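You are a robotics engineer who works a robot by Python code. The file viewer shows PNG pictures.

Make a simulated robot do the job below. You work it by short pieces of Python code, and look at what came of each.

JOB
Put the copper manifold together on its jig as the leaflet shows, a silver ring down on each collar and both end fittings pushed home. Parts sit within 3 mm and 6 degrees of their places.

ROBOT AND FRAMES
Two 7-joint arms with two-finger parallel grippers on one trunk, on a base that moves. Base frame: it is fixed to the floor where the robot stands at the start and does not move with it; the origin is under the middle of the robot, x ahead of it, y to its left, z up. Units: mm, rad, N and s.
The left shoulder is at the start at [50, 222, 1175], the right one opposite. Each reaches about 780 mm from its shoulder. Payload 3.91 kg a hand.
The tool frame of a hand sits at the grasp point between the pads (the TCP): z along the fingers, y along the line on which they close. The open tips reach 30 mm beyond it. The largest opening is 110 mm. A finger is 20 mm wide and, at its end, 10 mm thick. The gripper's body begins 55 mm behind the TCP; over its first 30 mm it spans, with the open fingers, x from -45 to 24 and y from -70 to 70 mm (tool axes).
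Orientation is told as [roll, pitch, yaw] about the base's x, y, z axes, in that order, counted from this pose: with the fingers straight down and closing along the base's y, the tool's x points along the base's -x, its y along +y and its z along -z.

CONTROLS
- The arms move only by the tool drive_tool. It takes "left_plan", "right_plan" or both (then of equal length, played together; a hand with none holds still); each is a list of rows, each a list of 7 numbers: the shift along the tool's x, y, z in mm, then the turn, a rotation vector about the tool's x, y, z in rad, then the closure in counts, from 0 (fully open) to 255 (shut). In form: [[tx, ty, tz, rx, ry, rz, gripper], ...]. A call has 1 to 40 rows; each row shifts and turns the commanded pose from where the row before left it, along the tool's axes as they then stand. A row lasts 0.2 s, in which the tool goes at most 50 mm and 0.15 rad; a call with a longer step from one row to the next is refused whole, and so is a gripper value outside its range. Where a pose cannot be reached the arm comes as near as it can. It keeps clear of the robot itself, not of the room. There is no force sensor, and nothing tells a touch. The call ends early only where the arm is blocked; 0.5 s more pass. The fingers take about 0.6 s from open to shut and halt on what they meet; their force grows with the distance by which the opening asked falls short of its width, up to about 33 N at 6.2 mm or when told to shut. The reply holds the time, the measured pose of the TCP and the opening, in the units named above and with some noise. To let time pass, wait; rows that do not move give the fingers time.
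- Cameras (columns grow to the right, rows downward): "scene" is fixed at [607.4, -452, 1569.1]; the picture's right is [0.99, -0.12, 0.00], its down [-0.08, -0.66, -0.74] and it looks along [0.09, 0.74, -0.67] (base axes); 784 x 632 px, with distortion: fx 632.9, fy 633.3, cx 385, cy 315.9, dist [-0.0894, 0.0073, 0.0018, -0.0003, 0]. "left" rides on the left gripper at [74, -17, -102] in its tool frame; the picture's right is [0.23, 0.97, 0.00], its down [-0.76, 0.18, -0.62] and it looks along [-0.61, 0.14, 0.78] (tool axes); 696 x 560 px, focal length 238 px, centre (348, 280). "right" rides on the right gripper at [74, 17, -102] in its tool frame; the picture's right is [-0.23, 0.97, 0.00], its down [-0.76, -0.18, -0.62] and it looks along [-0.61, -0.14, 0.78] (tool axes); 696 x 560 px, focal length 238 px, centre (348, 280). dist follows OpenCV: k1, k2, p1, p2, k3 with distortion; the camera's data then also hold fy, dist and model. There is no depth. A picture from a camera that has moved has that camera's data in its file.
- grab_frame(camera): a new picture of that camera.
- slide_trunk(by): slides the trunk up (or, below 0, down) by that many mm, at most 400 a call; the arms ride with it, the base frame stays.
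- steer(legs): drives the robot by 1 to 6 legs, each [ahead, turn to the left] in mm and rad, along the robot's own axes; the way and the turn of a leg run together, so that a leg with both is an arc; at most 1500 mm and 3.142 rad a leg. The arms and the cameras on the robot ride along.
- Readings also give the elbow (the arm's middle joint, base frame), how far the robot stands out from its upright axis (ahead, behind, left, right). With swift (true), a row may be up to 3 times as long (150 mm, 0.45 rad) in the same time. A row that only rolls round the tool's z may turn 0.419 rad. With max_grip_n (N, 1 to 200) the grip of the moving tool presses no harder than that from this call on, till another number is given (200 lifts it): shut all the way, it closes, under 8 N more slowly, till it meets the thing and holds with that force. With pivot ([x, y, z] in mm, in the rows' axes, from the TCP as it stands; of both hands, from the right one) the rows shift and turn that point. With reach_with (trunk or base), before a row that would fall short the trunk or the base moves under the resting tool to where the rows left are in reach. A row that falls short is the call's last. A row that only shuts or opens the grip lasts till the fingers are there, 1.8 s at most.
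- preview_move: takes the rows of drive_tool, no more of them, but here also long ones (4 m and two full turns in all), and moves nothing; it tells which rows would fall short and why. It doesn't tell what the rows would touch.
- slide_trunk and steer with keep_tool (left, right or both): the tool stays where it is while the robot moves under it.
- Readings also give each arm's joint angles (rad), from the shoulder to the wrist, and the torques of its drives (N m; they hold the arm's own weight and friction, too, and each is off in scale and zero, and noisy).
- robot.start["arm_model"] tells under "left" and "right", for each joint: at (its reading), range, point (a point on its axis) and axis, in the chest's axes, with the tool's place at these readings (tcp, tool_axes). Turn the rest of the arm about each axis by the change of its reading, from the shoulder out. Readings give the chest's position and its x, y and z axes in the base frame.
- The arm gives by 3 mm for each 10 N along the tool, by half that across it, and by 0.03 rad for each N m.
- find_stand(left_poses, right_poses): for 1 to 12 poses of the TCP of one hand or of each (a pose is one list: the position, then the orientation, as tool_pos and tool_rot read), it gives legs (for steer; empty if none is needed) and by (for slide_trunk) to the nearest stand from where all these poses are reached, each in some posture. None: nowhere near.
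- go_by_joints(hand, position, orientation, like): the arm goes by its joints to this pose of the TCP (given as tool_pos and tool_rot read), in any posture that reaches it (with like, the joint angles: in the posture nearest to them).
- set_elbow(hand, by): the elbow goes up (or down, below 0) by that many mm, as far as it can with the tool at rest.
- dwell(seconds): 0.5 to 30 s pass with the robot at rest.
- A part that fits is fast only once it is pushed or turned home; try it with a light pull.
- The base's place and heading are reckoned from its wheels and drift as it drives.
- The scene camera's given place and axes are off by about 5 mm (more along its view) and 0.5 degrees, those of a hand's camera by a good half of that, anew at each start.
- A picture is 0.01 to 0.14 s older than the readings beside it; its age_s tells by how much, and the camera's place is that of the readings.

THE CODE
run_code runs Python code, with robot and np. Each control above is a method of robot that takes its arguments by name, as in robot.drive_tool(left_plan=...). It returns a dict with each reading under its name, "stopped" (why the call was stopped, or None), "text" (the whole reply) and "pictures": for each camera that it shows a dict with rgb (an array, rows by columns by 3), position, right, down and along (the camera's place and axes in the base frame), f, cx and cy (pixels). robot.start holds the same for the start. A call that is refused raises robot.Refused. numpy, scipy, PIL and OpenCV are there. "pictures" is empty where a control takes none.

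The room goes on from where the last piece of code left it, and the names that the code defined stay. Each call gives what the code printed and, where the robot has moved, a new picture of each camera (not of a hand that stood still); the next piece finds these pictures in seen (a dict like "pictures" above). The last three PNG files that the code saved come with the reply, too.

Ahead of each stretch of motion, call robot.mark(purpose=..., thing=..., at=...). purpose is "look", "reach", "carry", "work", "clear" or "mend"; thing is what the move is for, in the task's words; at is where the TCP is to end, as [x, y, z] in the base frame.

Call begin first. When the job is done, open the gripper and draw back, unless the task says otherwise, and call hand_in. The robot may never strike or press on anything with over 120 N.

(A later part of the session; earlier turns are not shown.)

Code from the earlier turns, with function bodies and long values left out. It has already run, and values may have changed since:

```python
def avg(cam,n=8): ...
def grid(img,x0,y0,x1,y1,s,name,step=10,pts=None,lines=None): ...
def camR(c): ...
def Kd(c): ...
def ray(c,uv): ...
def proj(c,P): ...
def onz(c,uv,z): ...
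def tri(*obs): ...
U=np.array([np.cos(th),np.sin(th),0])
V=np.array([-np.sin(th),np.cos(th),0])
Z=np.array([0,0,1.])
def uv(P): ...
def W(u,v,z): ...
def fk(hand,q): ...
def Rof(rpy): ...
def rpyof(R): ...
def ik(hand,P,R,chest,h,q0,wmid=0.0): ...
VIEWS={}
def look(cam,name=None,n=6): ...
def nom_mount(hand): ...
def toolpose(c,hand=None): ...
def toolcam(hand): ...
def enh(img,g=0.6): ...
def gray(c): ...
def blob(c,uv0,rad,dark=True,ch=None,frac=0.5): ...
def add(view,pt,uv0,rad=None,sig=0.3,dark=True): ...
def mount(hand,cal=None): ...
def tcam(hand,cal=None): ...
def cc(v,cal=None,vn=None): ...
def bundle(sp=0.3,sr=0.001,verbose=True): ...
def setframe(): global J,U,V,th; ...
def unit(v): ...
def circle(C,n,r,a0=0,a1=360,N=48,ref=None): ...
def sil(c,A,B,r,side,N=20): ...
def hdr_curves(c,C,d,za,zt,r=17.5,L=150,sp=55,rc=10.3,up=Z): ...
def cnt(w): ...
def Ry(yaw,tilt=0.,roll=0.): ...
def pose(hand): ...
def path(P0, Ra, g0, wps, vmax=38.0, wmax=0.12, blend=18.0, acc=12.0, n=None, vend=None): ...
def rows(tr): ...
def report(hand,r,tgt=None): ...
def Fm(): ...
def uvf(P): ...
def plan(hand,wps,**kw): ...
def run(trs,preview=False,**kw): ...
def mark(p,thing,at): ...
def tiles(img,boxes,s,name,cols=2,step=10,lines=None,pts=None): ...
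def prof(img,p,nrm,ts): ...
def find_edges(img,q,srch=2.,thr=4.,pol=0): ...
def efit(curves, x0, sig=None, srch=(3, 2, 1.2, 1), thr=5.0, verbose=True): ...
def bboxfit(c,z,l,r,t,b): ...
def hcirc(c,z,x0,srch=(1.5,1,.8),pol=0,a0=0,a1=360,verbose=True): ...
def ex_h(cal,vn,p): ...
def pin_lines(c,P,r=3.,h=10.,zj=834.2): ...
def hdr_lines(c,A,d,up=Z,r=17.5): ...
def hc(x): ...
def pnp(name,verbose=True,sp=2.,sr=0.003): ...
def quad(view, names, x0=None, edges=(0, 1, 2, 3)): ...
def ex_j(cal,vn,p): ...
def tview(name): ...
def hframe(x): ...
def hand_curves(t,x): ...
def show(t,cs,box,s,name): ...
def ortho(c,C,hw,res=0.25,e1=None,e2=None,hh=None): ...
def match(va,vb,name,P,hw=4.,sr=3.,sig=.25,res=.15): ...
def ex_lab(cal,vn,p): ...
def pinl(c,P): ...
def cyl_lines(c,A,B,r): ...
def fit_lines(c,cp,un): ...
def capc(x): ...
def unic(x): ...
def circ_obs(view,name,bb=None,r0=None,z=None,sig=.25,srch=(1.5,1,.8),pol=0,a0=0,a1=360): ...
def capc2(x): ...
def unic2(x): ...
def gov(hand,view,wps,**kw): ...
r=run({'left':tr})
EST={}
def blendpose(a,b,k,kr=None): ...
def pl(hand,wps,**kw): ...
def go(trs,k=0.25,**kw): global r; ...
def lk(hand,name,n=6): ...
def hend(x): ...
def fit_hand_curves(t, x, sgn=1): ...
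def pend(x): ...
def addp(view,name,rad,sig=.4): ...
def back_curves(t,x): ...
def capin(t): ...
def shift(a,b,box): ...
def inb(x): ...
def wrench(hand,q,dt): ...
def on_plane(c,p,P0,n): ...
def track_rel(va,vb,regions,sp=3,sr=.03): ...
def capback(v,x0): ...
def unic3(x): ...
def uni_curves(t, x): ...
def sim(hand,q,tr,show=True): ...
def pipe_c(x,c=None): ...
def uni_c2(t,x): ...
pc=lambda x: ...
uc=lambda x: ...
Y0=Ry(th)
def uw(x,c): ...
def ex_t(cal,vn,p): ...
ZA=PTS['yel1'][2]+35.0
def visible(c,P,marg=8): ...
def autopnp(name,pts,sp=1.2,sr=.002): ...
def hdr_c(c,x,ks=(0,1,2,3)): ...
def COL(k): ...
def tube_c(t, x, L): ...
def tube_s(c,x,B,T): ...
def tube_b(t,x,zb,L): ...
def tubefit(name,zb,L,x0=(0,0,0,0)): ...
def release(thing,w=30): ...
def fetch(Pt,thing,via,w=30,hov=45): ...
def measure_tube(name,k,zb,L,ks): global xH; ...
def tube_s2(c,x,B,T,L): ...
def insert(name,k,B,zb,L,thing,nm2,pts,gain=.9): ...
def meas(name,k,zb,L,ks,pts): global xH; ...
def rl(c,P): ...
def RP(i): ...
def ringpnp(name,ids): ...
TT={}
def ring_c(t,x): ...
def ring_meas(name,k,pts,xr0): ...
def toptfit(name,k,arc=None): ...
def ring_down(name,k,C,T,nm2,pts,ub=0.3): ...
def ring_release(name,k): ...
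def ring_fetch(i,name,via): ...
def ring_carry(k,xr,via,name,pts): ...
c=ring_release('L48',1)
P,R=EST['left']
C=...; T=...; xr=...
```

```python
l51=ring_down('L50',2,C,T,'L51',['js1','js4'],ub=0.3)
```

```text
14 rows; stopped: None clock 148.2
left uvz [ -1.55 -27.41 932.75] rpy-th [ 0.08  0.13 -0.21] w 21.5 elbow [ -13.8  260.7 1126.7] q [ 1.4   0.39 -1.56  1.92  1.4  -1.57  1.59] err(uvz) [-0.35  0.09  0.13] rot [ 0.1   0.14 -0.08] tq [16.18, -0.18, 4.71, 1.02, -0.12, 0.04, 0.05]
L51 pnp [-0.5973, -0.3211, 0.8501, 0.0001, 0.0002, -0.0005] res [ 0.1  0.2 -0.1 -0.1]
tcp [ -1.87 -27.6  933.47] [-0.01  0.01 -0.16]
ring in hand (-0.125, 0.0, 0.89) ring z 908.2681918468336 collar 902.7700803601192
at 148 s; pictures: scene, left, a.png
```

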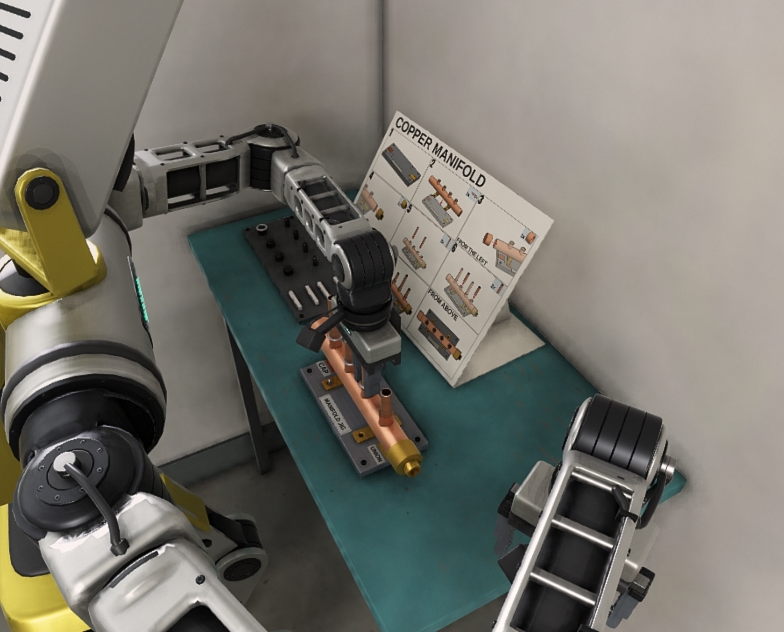

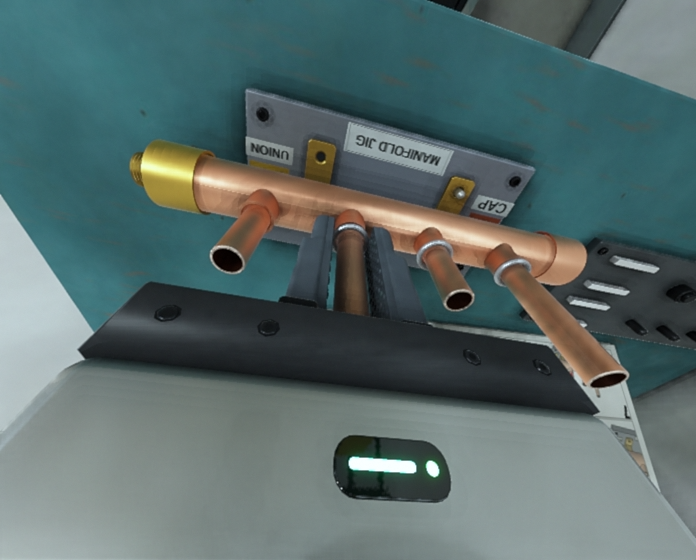

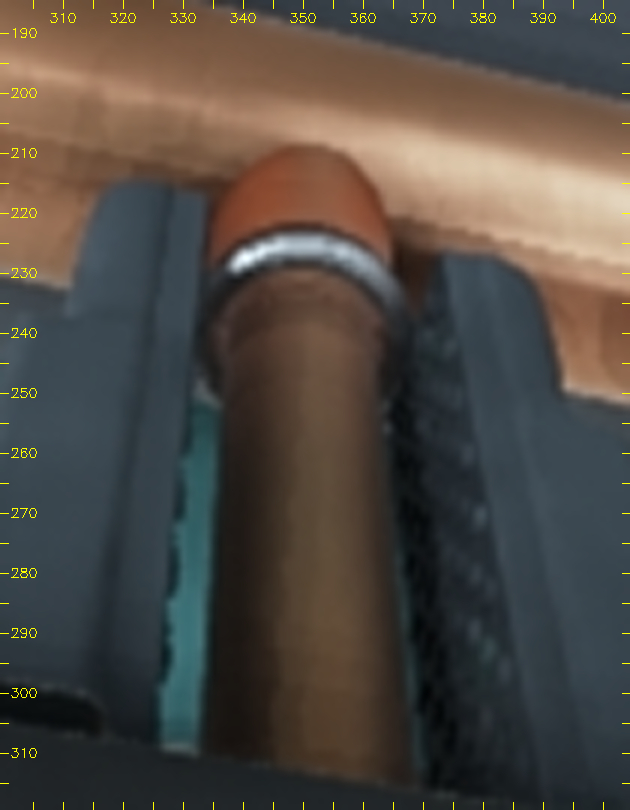

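```python
c=ring_release('L52',2)
grid(c['rgb'],300,185,405,320,6,'a.png',step=5)
print(uvf(EST['left'][0]))
```

```text
1 rows; stopped: None clock 148.8
left uvz [ -0.62 -27.12 933.97] rpy-th [-0.08  0.08  0.35] w 33.6 elbow [ -13.8  260.7 1126.7] q [ 1.4   0.39 -1.56  1.92  1.4  -1.58  1.6 ] err(uvz) [0.58 0.38 1.36] rot [-0.06  0.08  0.48] tq [16.31, -0.37, 4.61, 0.89, -0.04, 0.02, 0.06]
[ -1.08 -27.43 932.89]
at 149 s; pictures: scene, left, a.png
```

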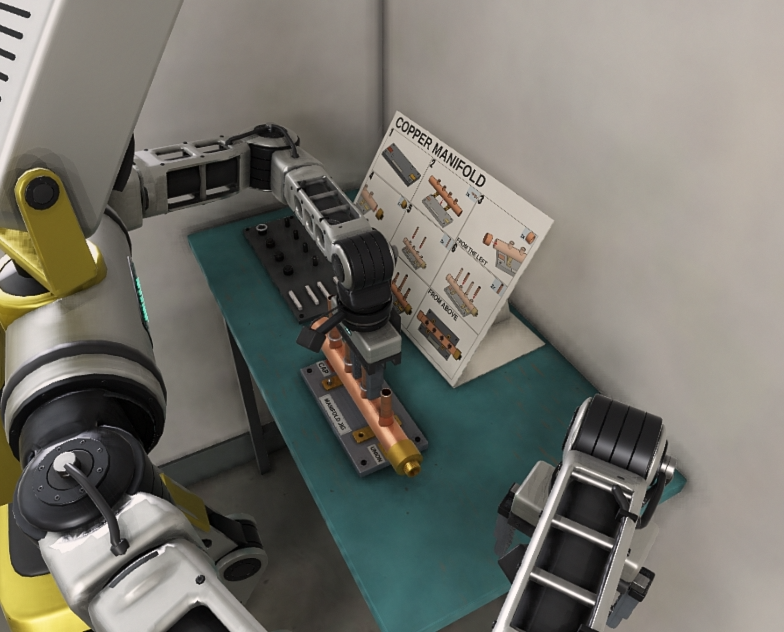

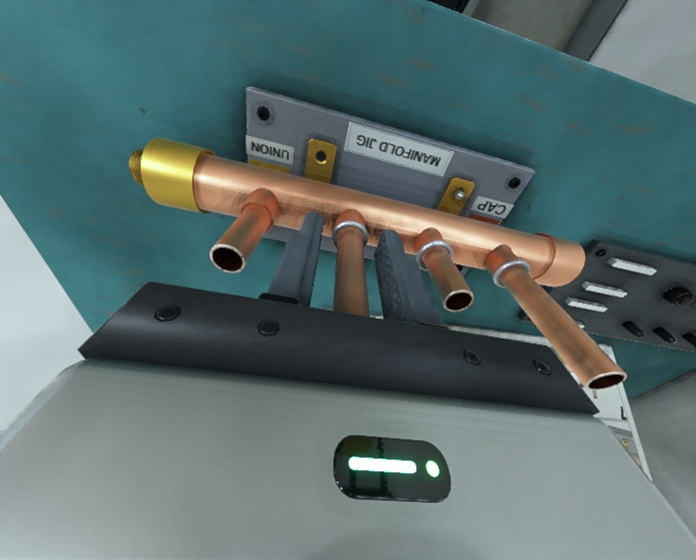

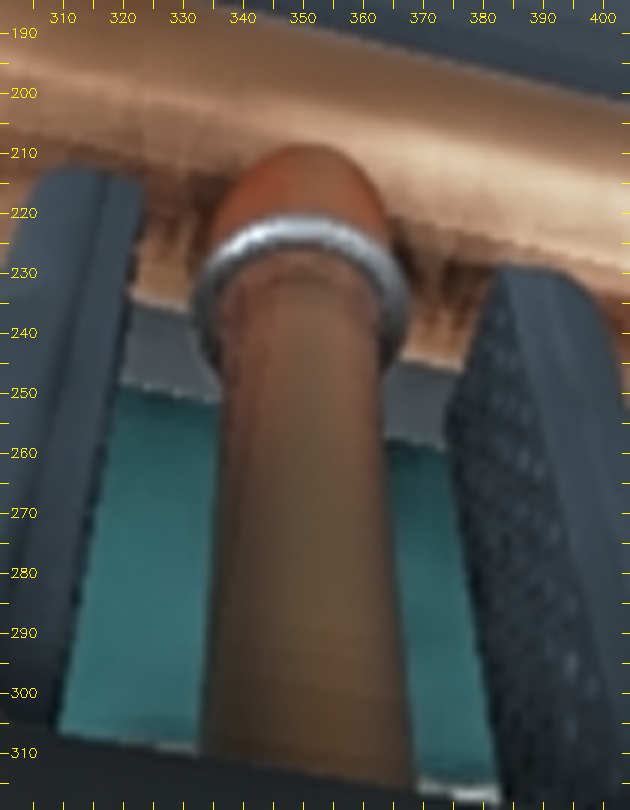

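```python
P,R=EST['left']
xr=ring_fetch(4,'L53',[(P+50*U+28*Z,Y0),(W(46,190,964),Y0)])
print(xr)
```

```text
[[-1.1, -27.4, 932.9], [4.6, -27.4, 936.1], [19.8, -27.4, 944.6], [43.9, -23.5, 958.2], [48.4, 14.0, 961.5], [47.8, 55.8, 962.1], [47.2, 97.7, 962.7], [46.7, 139.6, 963.3], [46.0, 181.5, 963.7], [43.2, 223.1, 959.9], [39.7, 264.5, 954.7], [36.2, 305.9, 949.5], [32.7, 347.0, 944.4], [29.5, 385.0, 939.7], [26.6, 419.1, 935.4], [24.1, 449.2, 931.7], [21.9, 475.3, 928.3], [20.2, 495.9, 920.6], [19.9, 502.8, 903.7], [19.9, 504.4, 889.2], [19.9, 504.7, 878.7], [19.9, 504.7, 872.1], [19.9, 504.7, 869.5], [19.9, 504.7, 869.5]]
23 rows; stopped: None clock 153.9
left uvz [ 18.2  503.56 870.32] rpy-th [-0.13  0.03  0.24] w 21.5 elbow [-250.6  478.2 1159.8] q [ 1.17  1.53 -1.54  1.45  1.6  -1.2  -0.03] err(uvz) [-1.71 -1.17  0.83] rot [-0.13  0.03  0.26] tq [9.08, 2.85, 4.49, -0.19, -0.06, -0.1, 0.03]
L53 pnp [-2.1838, -0.3083, -0.5872, -0.0001, 0.0002, 0.0001] res [ 0.2 -0.3]
tcp [ 17.32 504.89 869.11] ring in tool [-2.595 -0.143 24.619]
efit [-2.343, -0.215, 24.626, -0.016, -0.001, 1.681] n 95 mad 0.13
[-2.343 -0.215 24.626 -0.016 -0.001  1.681]
at 154 s; pictures: scene, left, b.png
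```

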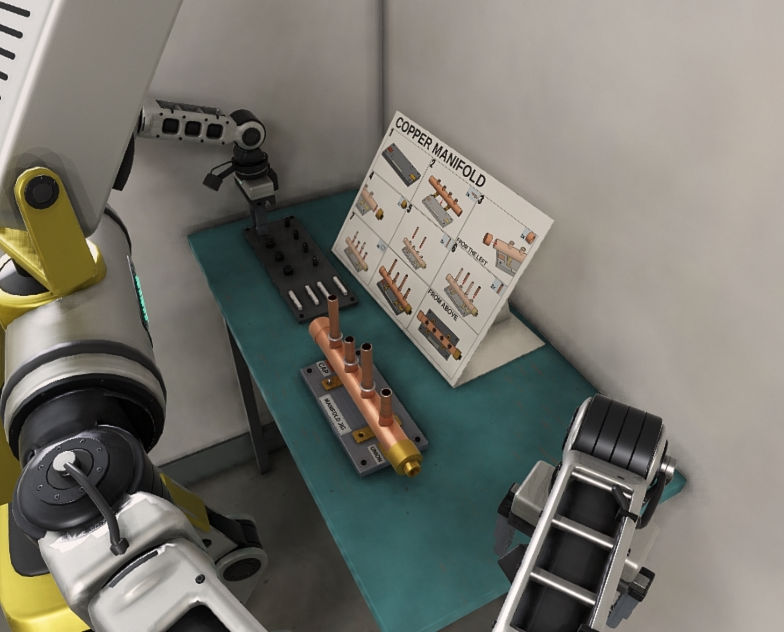

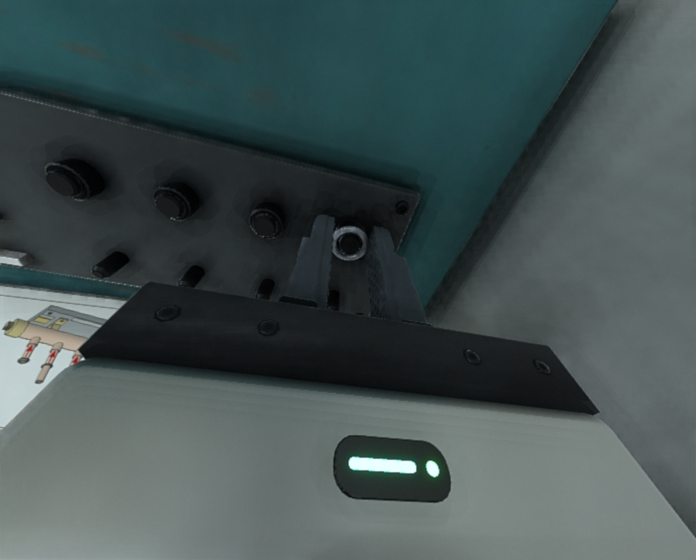

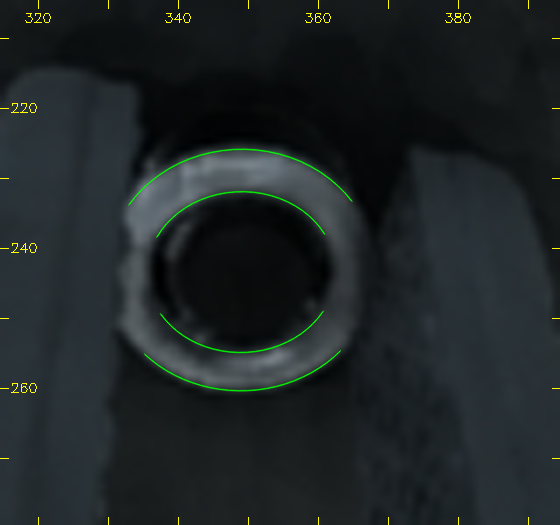

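```python
xr,C,T=ring_carry(3,xr,[(W(44,190,992),Y0),(W(46,-60,1002),Y0)],'L54',['js1','js4'])
print(xr,uvf(C),uvf(T))
```

```text
[[17.3, 504.9, 869.1], [17.3, 504.9, 874.5], [17.3, 504.9, 888.8], [17.7, 500.4, 911.1], [20.2, 470.9, 922.5], [23.4, 432.9, 931.9], [26.7, 394.4, 941.4], [29.9, 355.9, 951.0], [33.2, 317.3, 960.5], [36.5, 278.8, 970.0], [39.7, 240.3, 979.6], [43.0, 201.7, 989.0], [44.2, 162.2, 993.1], [44.5, 122.4, 994.7], [44.9, 82.6, 996.3], [45.2, 44.4, 997.8], [45.4, 10.1, 999.2], [45.7, -20.2, 1000.4], [45.4, -46.5, 1001.4], [34.5, -65.1, 1001.4], [18.3, -73.9, 1000.3], [5.8, -79.8, 996.5], [-0.2, -82.4, 988.5], [-2.1, -83.2, 982.3], [-2.7, -83.4, 979.8]]
24 rows; stopped: None clock 159.0
left uvz [ -1.56 -84.08 979.88] rpy-th [-0.08 -0.08  0.14] w 21.5 elbow [  -1.9  201.6 1159.8] q [ 1.5   0.2  -1.52  1.78  1.51 -1.62  1.64] err(uvz) [ 1.09 -0.72  0.09] rot [-0.08 -0.08  0.16] tq [16.64, -0.05, 4.51, 0.45, -0.09, 0.01, 0.03]
L54 pnp [0.7807, -0.0796, -0.3109, -0.0004, -0.0005, 0.0017] res [ 0.  -0.6 -0.1  0.6]
tcp [ -1.67 -83.88 979.51] [-0.05 -0.04  0.12]
efit [-2.755, -0.104, 24.671, -0.006, -0.009, 1.484] n 102 mad 0.19
w 21.5 ring [  1.1  -84.   954.84] tube [ -0.31 -83.37 945.17]
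tube 3 [  0.2  -83.21 945.17]
[-2.755 -0.104 24.671 -0.006 -0.009  1.484] [  1.1  -84.   954.84] [  0.2  -83.21 945.17]
at 159 s; pictures: scene, left, a.png
```

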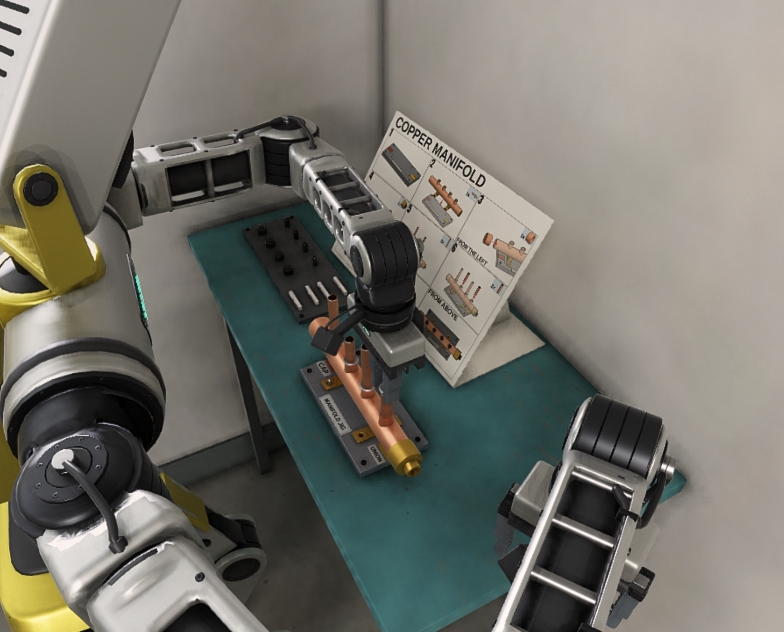

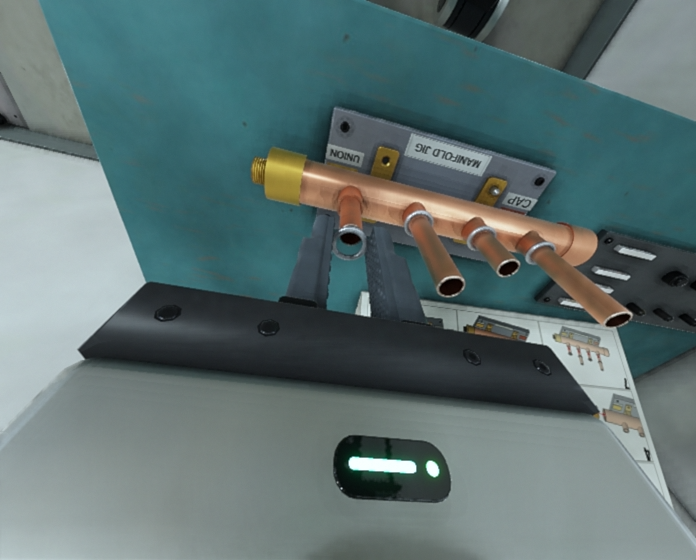

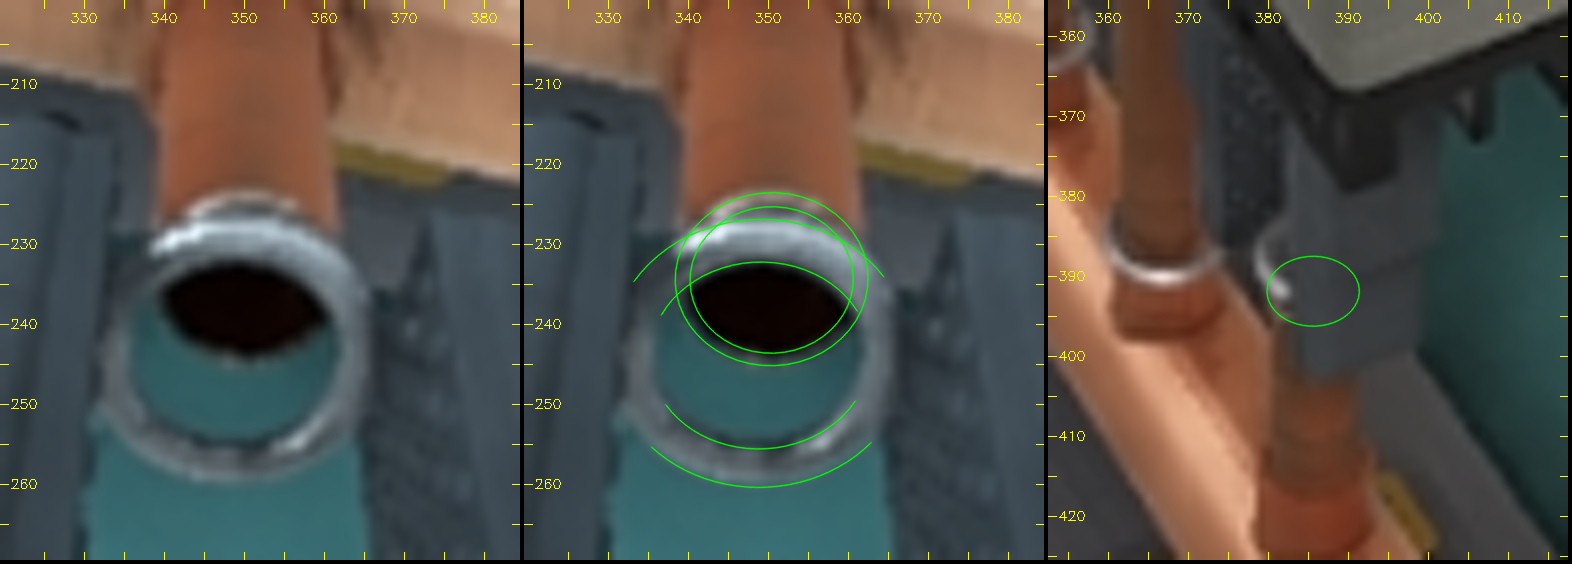

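```python
l55=ring_down('L54',3,C,T,'L55',['js1','js4'],ub=0.2)
```

```text
11 rows; stopped: None clock 161.6
left uvz [ -1.8  -83.11 934.03] rpy-th [-0.18 -0.22  0.33] w 21.5 elbow [  -2.3  208.1 1132.3] q [ 1.42  0.21 -1.59  1.77  1.41 -1.55  1.64] err(uvz) [0.82 0.06 1.79] rot [-0.13 -0.18  0.22] tq [15.57, -0.34, 4.03, 0.78, -0.21, -0.01, 0.06]
L55 pnp [0.7007, 0.5561, 0.705, 0.0001, -0.0001, 0.0015] res [ 0.2 -0.4 -0.1  0.4]
tcp [ -1.78 -82.88 932.94] [-0.05 -0.04  0.21]
ring in hand (-0.125, 2.25, 0.61) ring z 907.7437611564734 collar 902.7700803601192
at 162 s; pictures: scene, left, a.png
```

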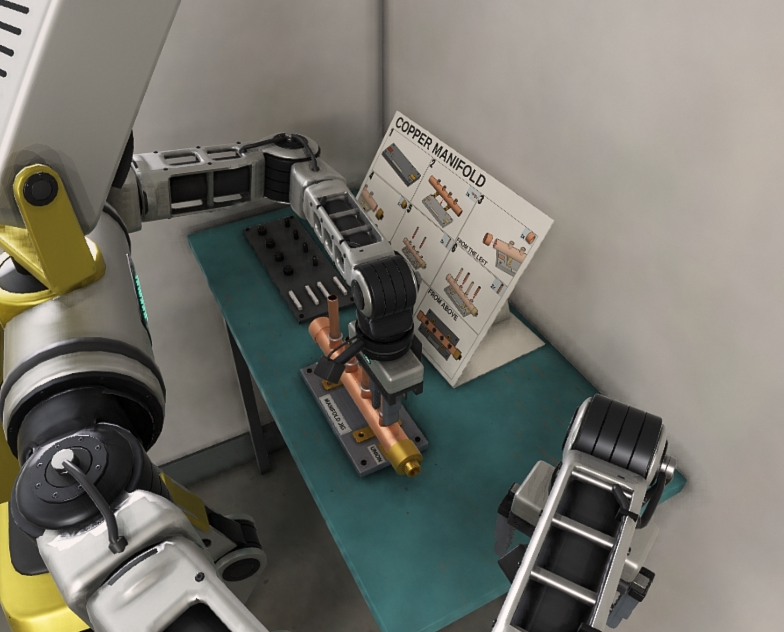

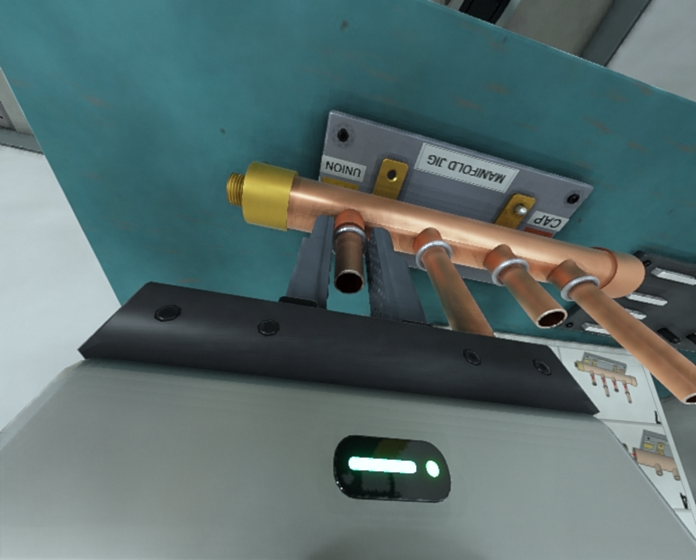

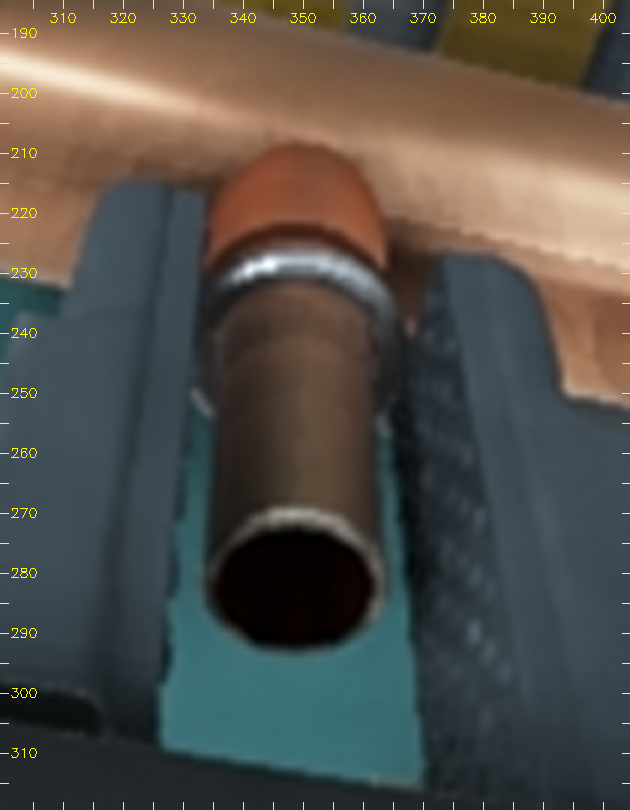

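```python
c=ring_release('L56',3)
grid(c['rgb'],300,185,405,320,6,'a.png',step=5)
grid(c['rgb'],215,150,665,330,3,'b.png',step=20)
print(uvf(EST['left'][0]))
```

```text
1 rows; stopped: None clock 162.4
left uvz [ -1.78 -83.07 933.65] rpy-th [-0.16 -0.23  0.34] w 33.4 elbow [  -2.3  208.1 1132.3] q [ 1.42  0.21 -1.59  1.77  1.41 -1.55  1.64] err(uvz) [0.85 0.1  1.41] rot [-0.11 -0.19  0.22] tq [17.08, -0.56, 4.55, 0.86, -0.07, -0.05, 0.0]
[ -2.46 -83.15 932.52]
at 162 s; pictures: scene, left, a.png, b.png
```

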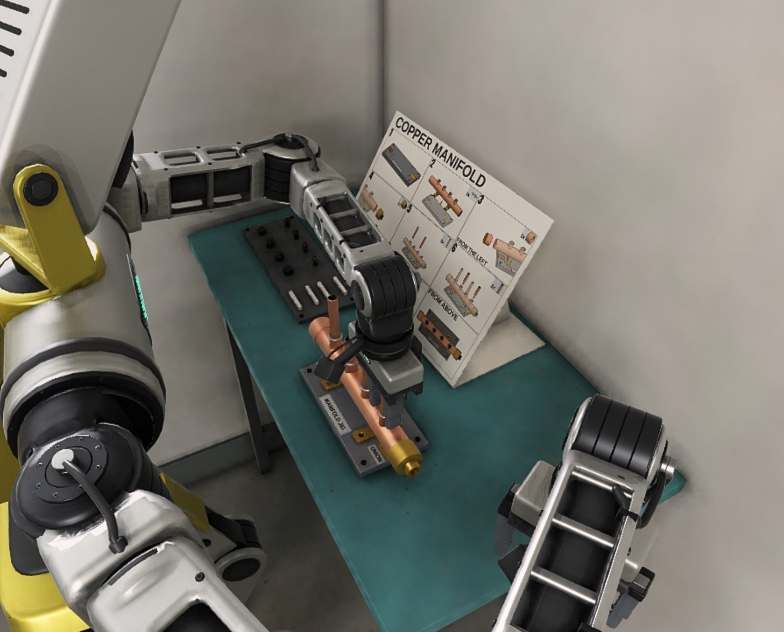

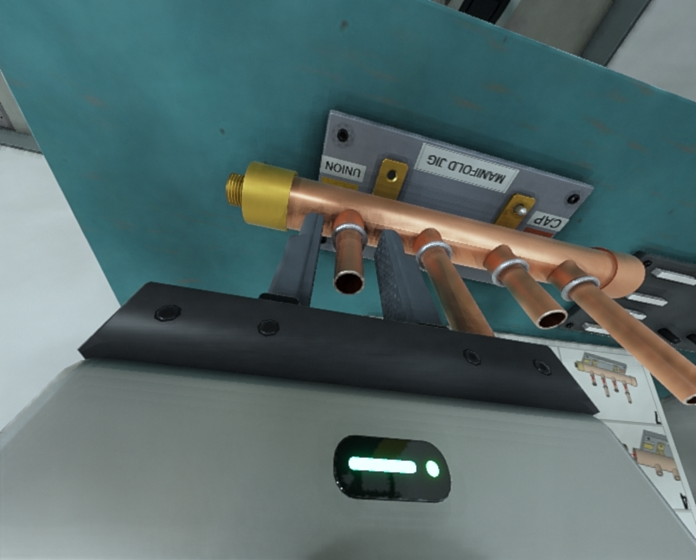

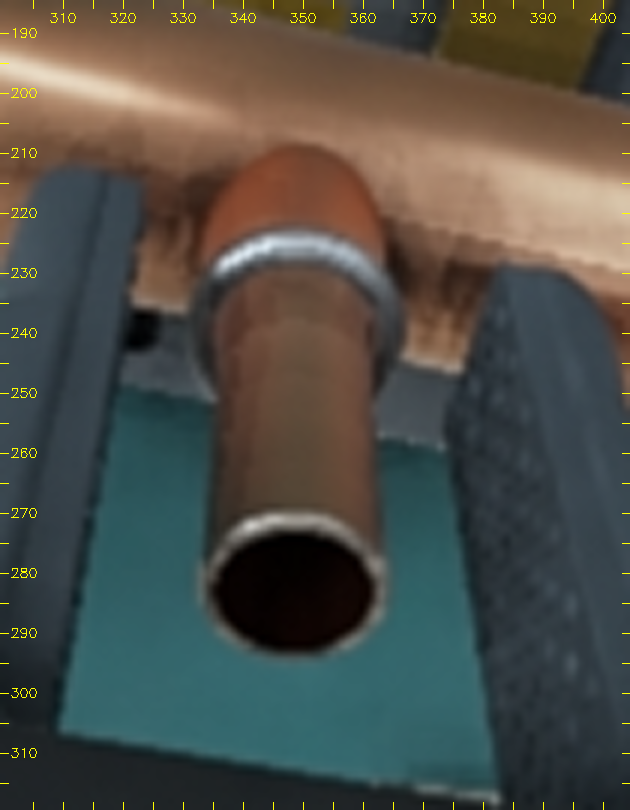

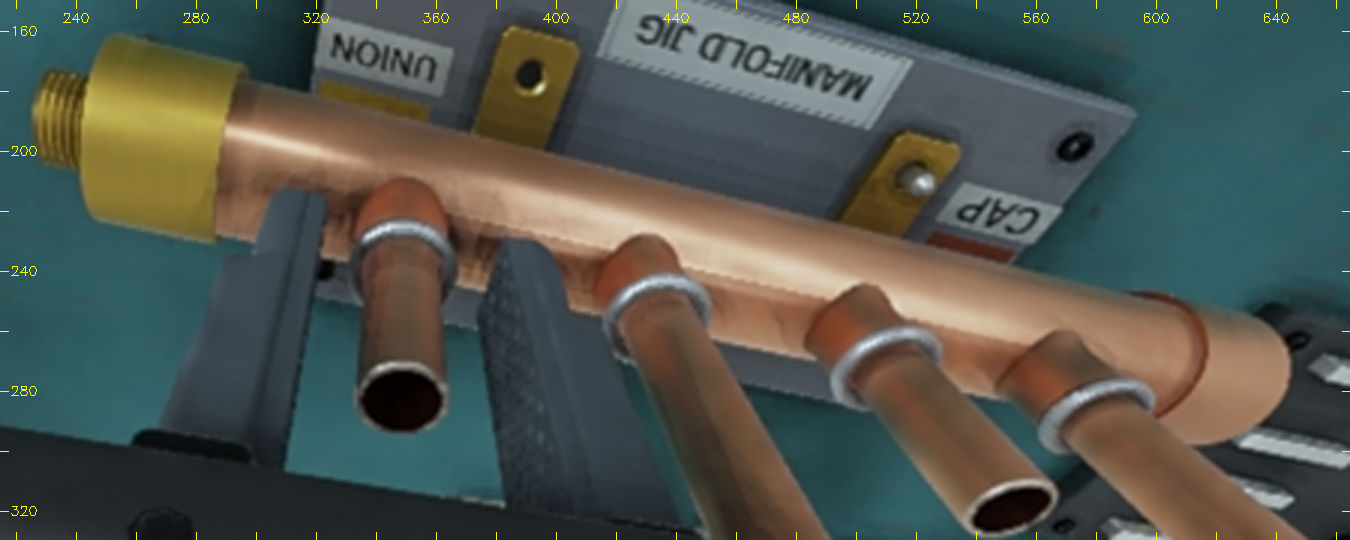

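```python
c=autopnp('L56',['js1','js4'],sp=1.5)
look('scene','S56',8)
for ref in ['S29','S40','S45']:
    print(ref,'union',shift(ref,'S56',(392,445,426,479)),'cap',shift(ref,'S56',(306,314,327,335)),'jig',shift(ref,'S56',(318,395,352,432)))
lines=[]
for v_,r_ in [(-123.9,21.0),(125.4,19.0),(151.4,19.0)]:
    lines.append(proj(c,circle(W(0,v_,ZA),V,r_)))
for k in range(4):
    lines.append(proj(c,circle(COL(k)+1.6*Z,Z,10.0)))
    lines.append(proj(c,circle(TT[k],Z,7.5)))
grid(c['rgb'],215,150,665,340,3,'b.png',step=20,lines=lines)
grid(VIEWS['S56']['rgb'],295,280,445,490,5,'c.png')
```

```text
L56 pnp [0.418, 0.6101, 0.0867, -0.0, -0.0001, 0.001] res [ 0.1 -0.3 -0.   0.3]
tcp [ -1.86 -82.72 932.61] [-0.08 -0.08  0.22]
S29 union (0.125, 0.0, 0.99) cap (0.0, -0.125, 0.99) jig (0.0, 0.0, 1.0)
S40 union (0.125, 0.0, 0.99) cap (-0.125, 0.0, 1.0) jig (0.0, 0.0, 1.0)
S45 union (0.125, 0.0, 0.99) cap (-0.125, 0.0, 1.0) jig (0.0, 0.0, 1.0)
at 162 s; pictures: b.png, c.png
```

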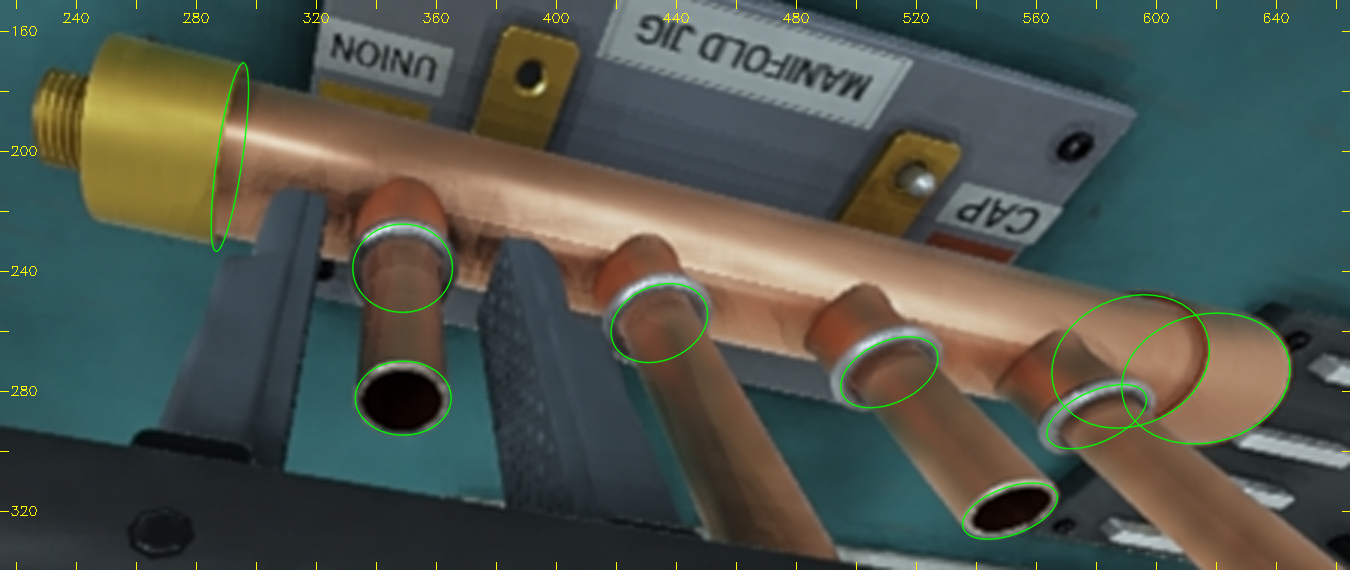

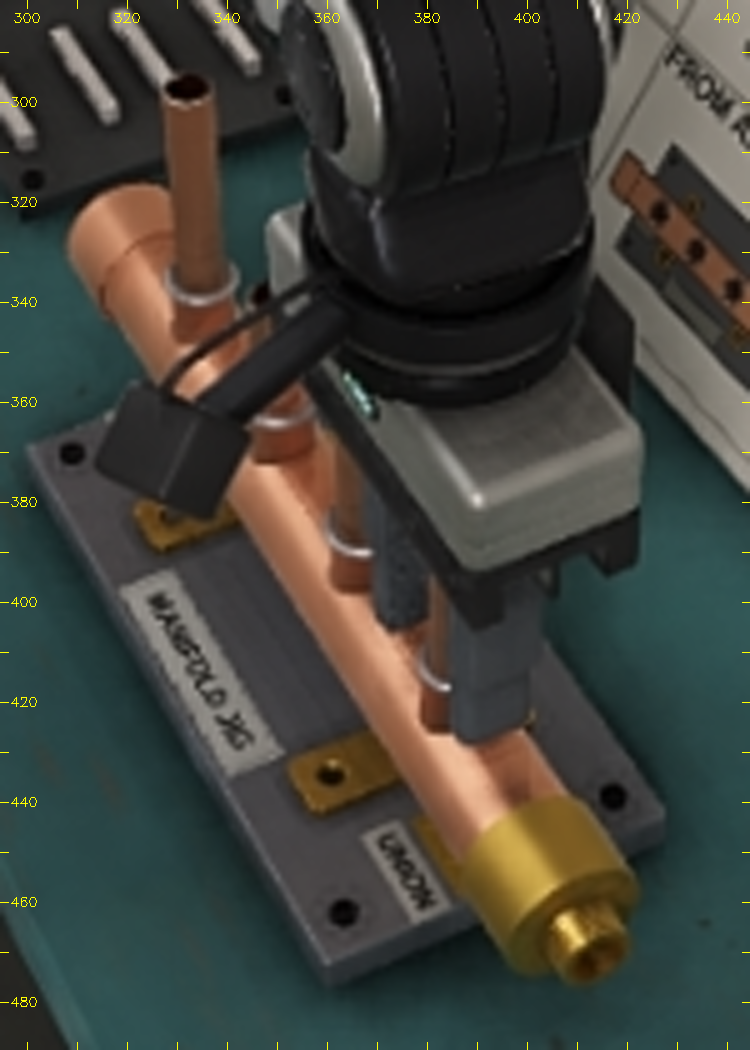

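```python
EST['left']=(c['P'].copy(),c['R'].copy()); P,R=EST['left']
Pe=W(0,-60,1100)
tr=pl('left',[(P+55*Z+1*U,Y0,cnt(33)),(P+95*Z+1*U,Y0,cnt(33)),(Pe,Y0,0)],vmax=35,acc=9,blend=11,vend=4)
print([(uv(t[0]).tolist(),int(t[2])) for t in tr])
```

```text
[([-1.9, -82.7, 932.6], 178), ([-1.8, -82.7, 937.9], 178), ([-1.5, -82.7, 951.9], 178), ([-1.1, -82.7, 974.7], 178), ([-0.9, -82.7, 1003.7], 178), ([-0.8, -81.1, 1029.5], 173), ([-0.6, -75.5, 1050.7], 121), ([-0.4, -70.0, 1068.0], 78), ([-0.2, -65.8, 1081.5], 45), ([-0.1, -62.7, 1091.4], 21), ([-0.0, -60.8, 1097.5], 6), ([0.0, -60.0, 1100.0], 0)]
at 162 s; pictures: none, as the robot has not moved
```

```python
mark('clear','copper manifold',Pe); go({'left':tr})
lk('left','L57'); look('scene','S57',10)
for ref in ['S29','S56']:
    print(ref,'union',shift(ref,'S57',(392,445,426,479)),'cap',shift(ref,'S57',(306,314,327,335)))
grid(VIEWS['S57']['rgb'],295,280,445,490,5,'c.png')
grid(VIEWS['L57']['rgb'],250,120,530,280,5,'b.png',step=20)
grid(VIEWS['S57']['rgb'],325,105,560,390,4,'a.png',step=20)
```

```text
11 rows; stopped: None clock 164.9
left uvz [  -0.83  -60.07 1099.66] rpy-th [ 0.12 -0.26 -0.3 ] w 109.9 elbow [  -8.3  223.3 1227.8] q [ 1.75  0.26 -1.38  1.78  1.79 -1.76  1.61] err(uvz) [-0.83 -0.07 -0.34] rot [ 0.12 -0.26 -0.28] tq [16.72, 0.45, 4.72, -0.64, 0.02, -0.06, 0.01]
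S29 union (0.25, -0.125, 0.99) cap (0.125, -0.125, 0.99)
S56 union (0.0, 0.0, 1.0) cap (0.0, 0.0, 1.0)
at 165 s; pictures: scene, left, c.png, b.png, a.png
```

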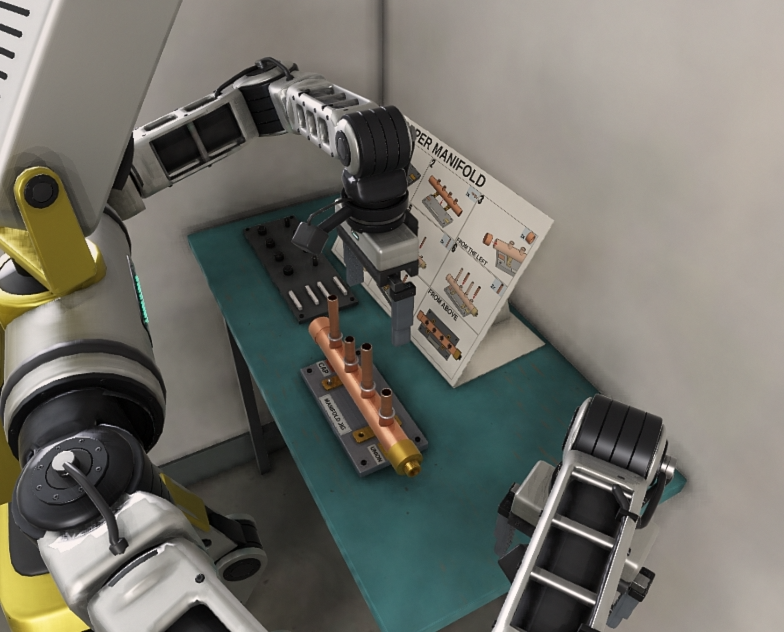

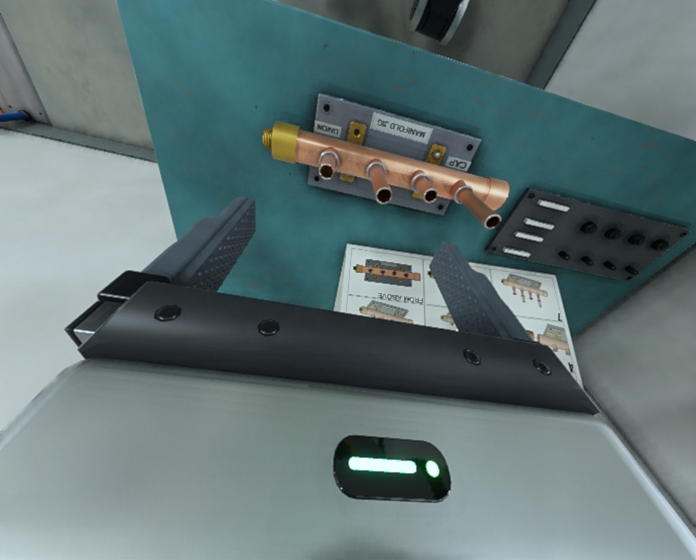

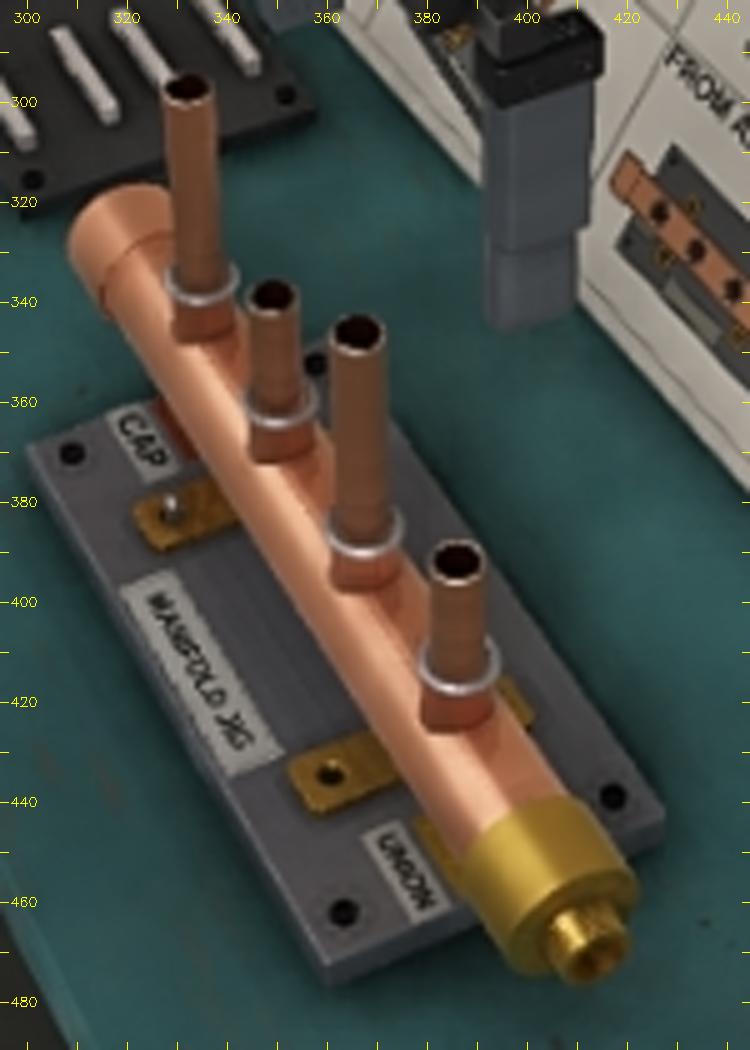

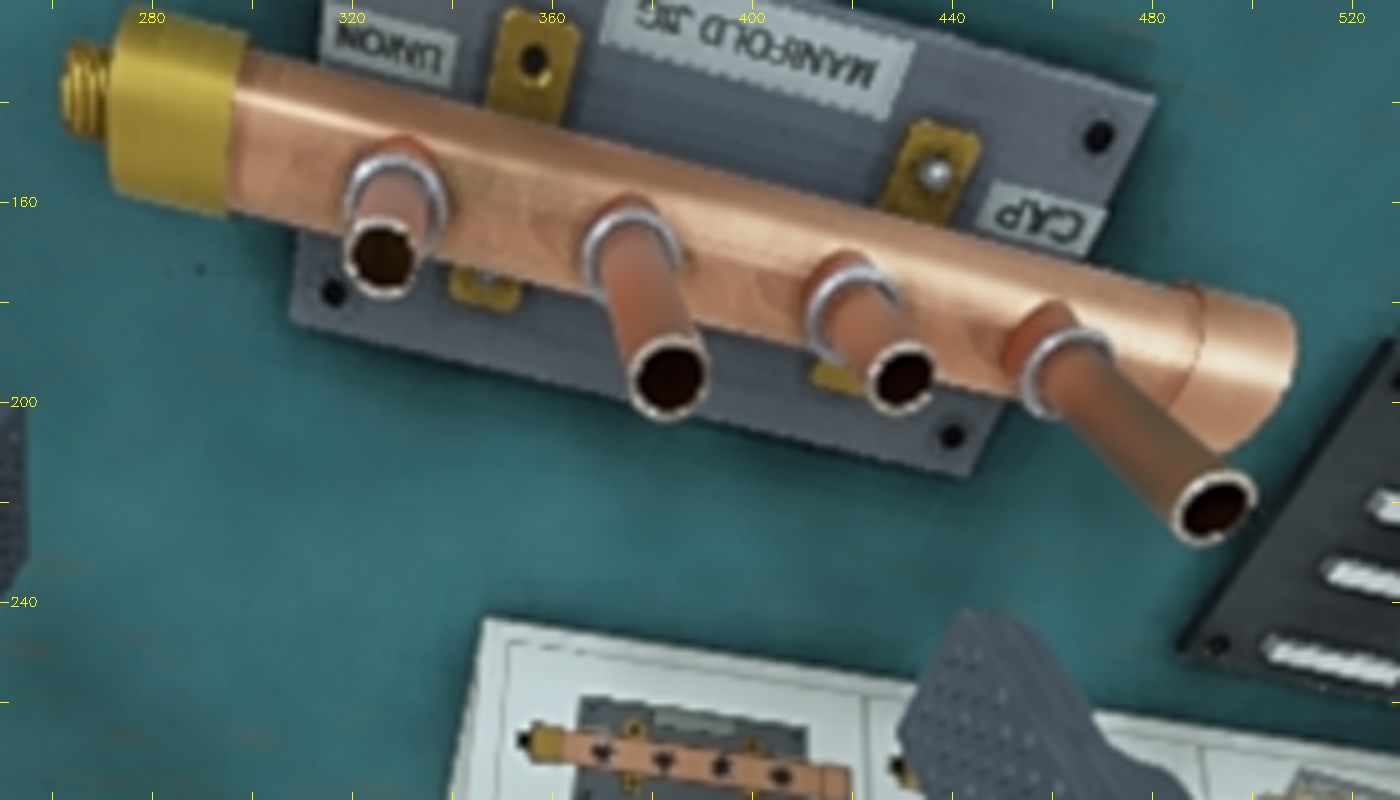

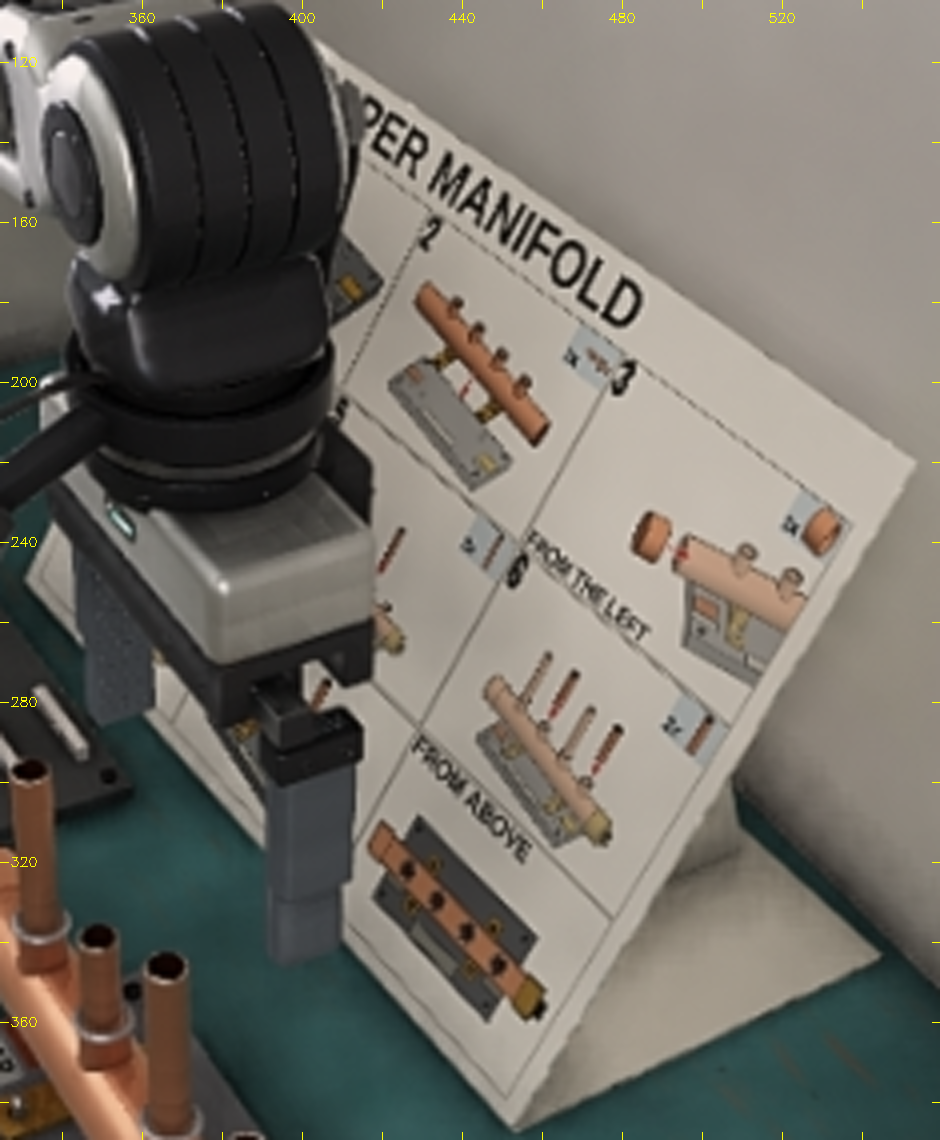

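Request:
hand_in()

```text
Handed in.
```

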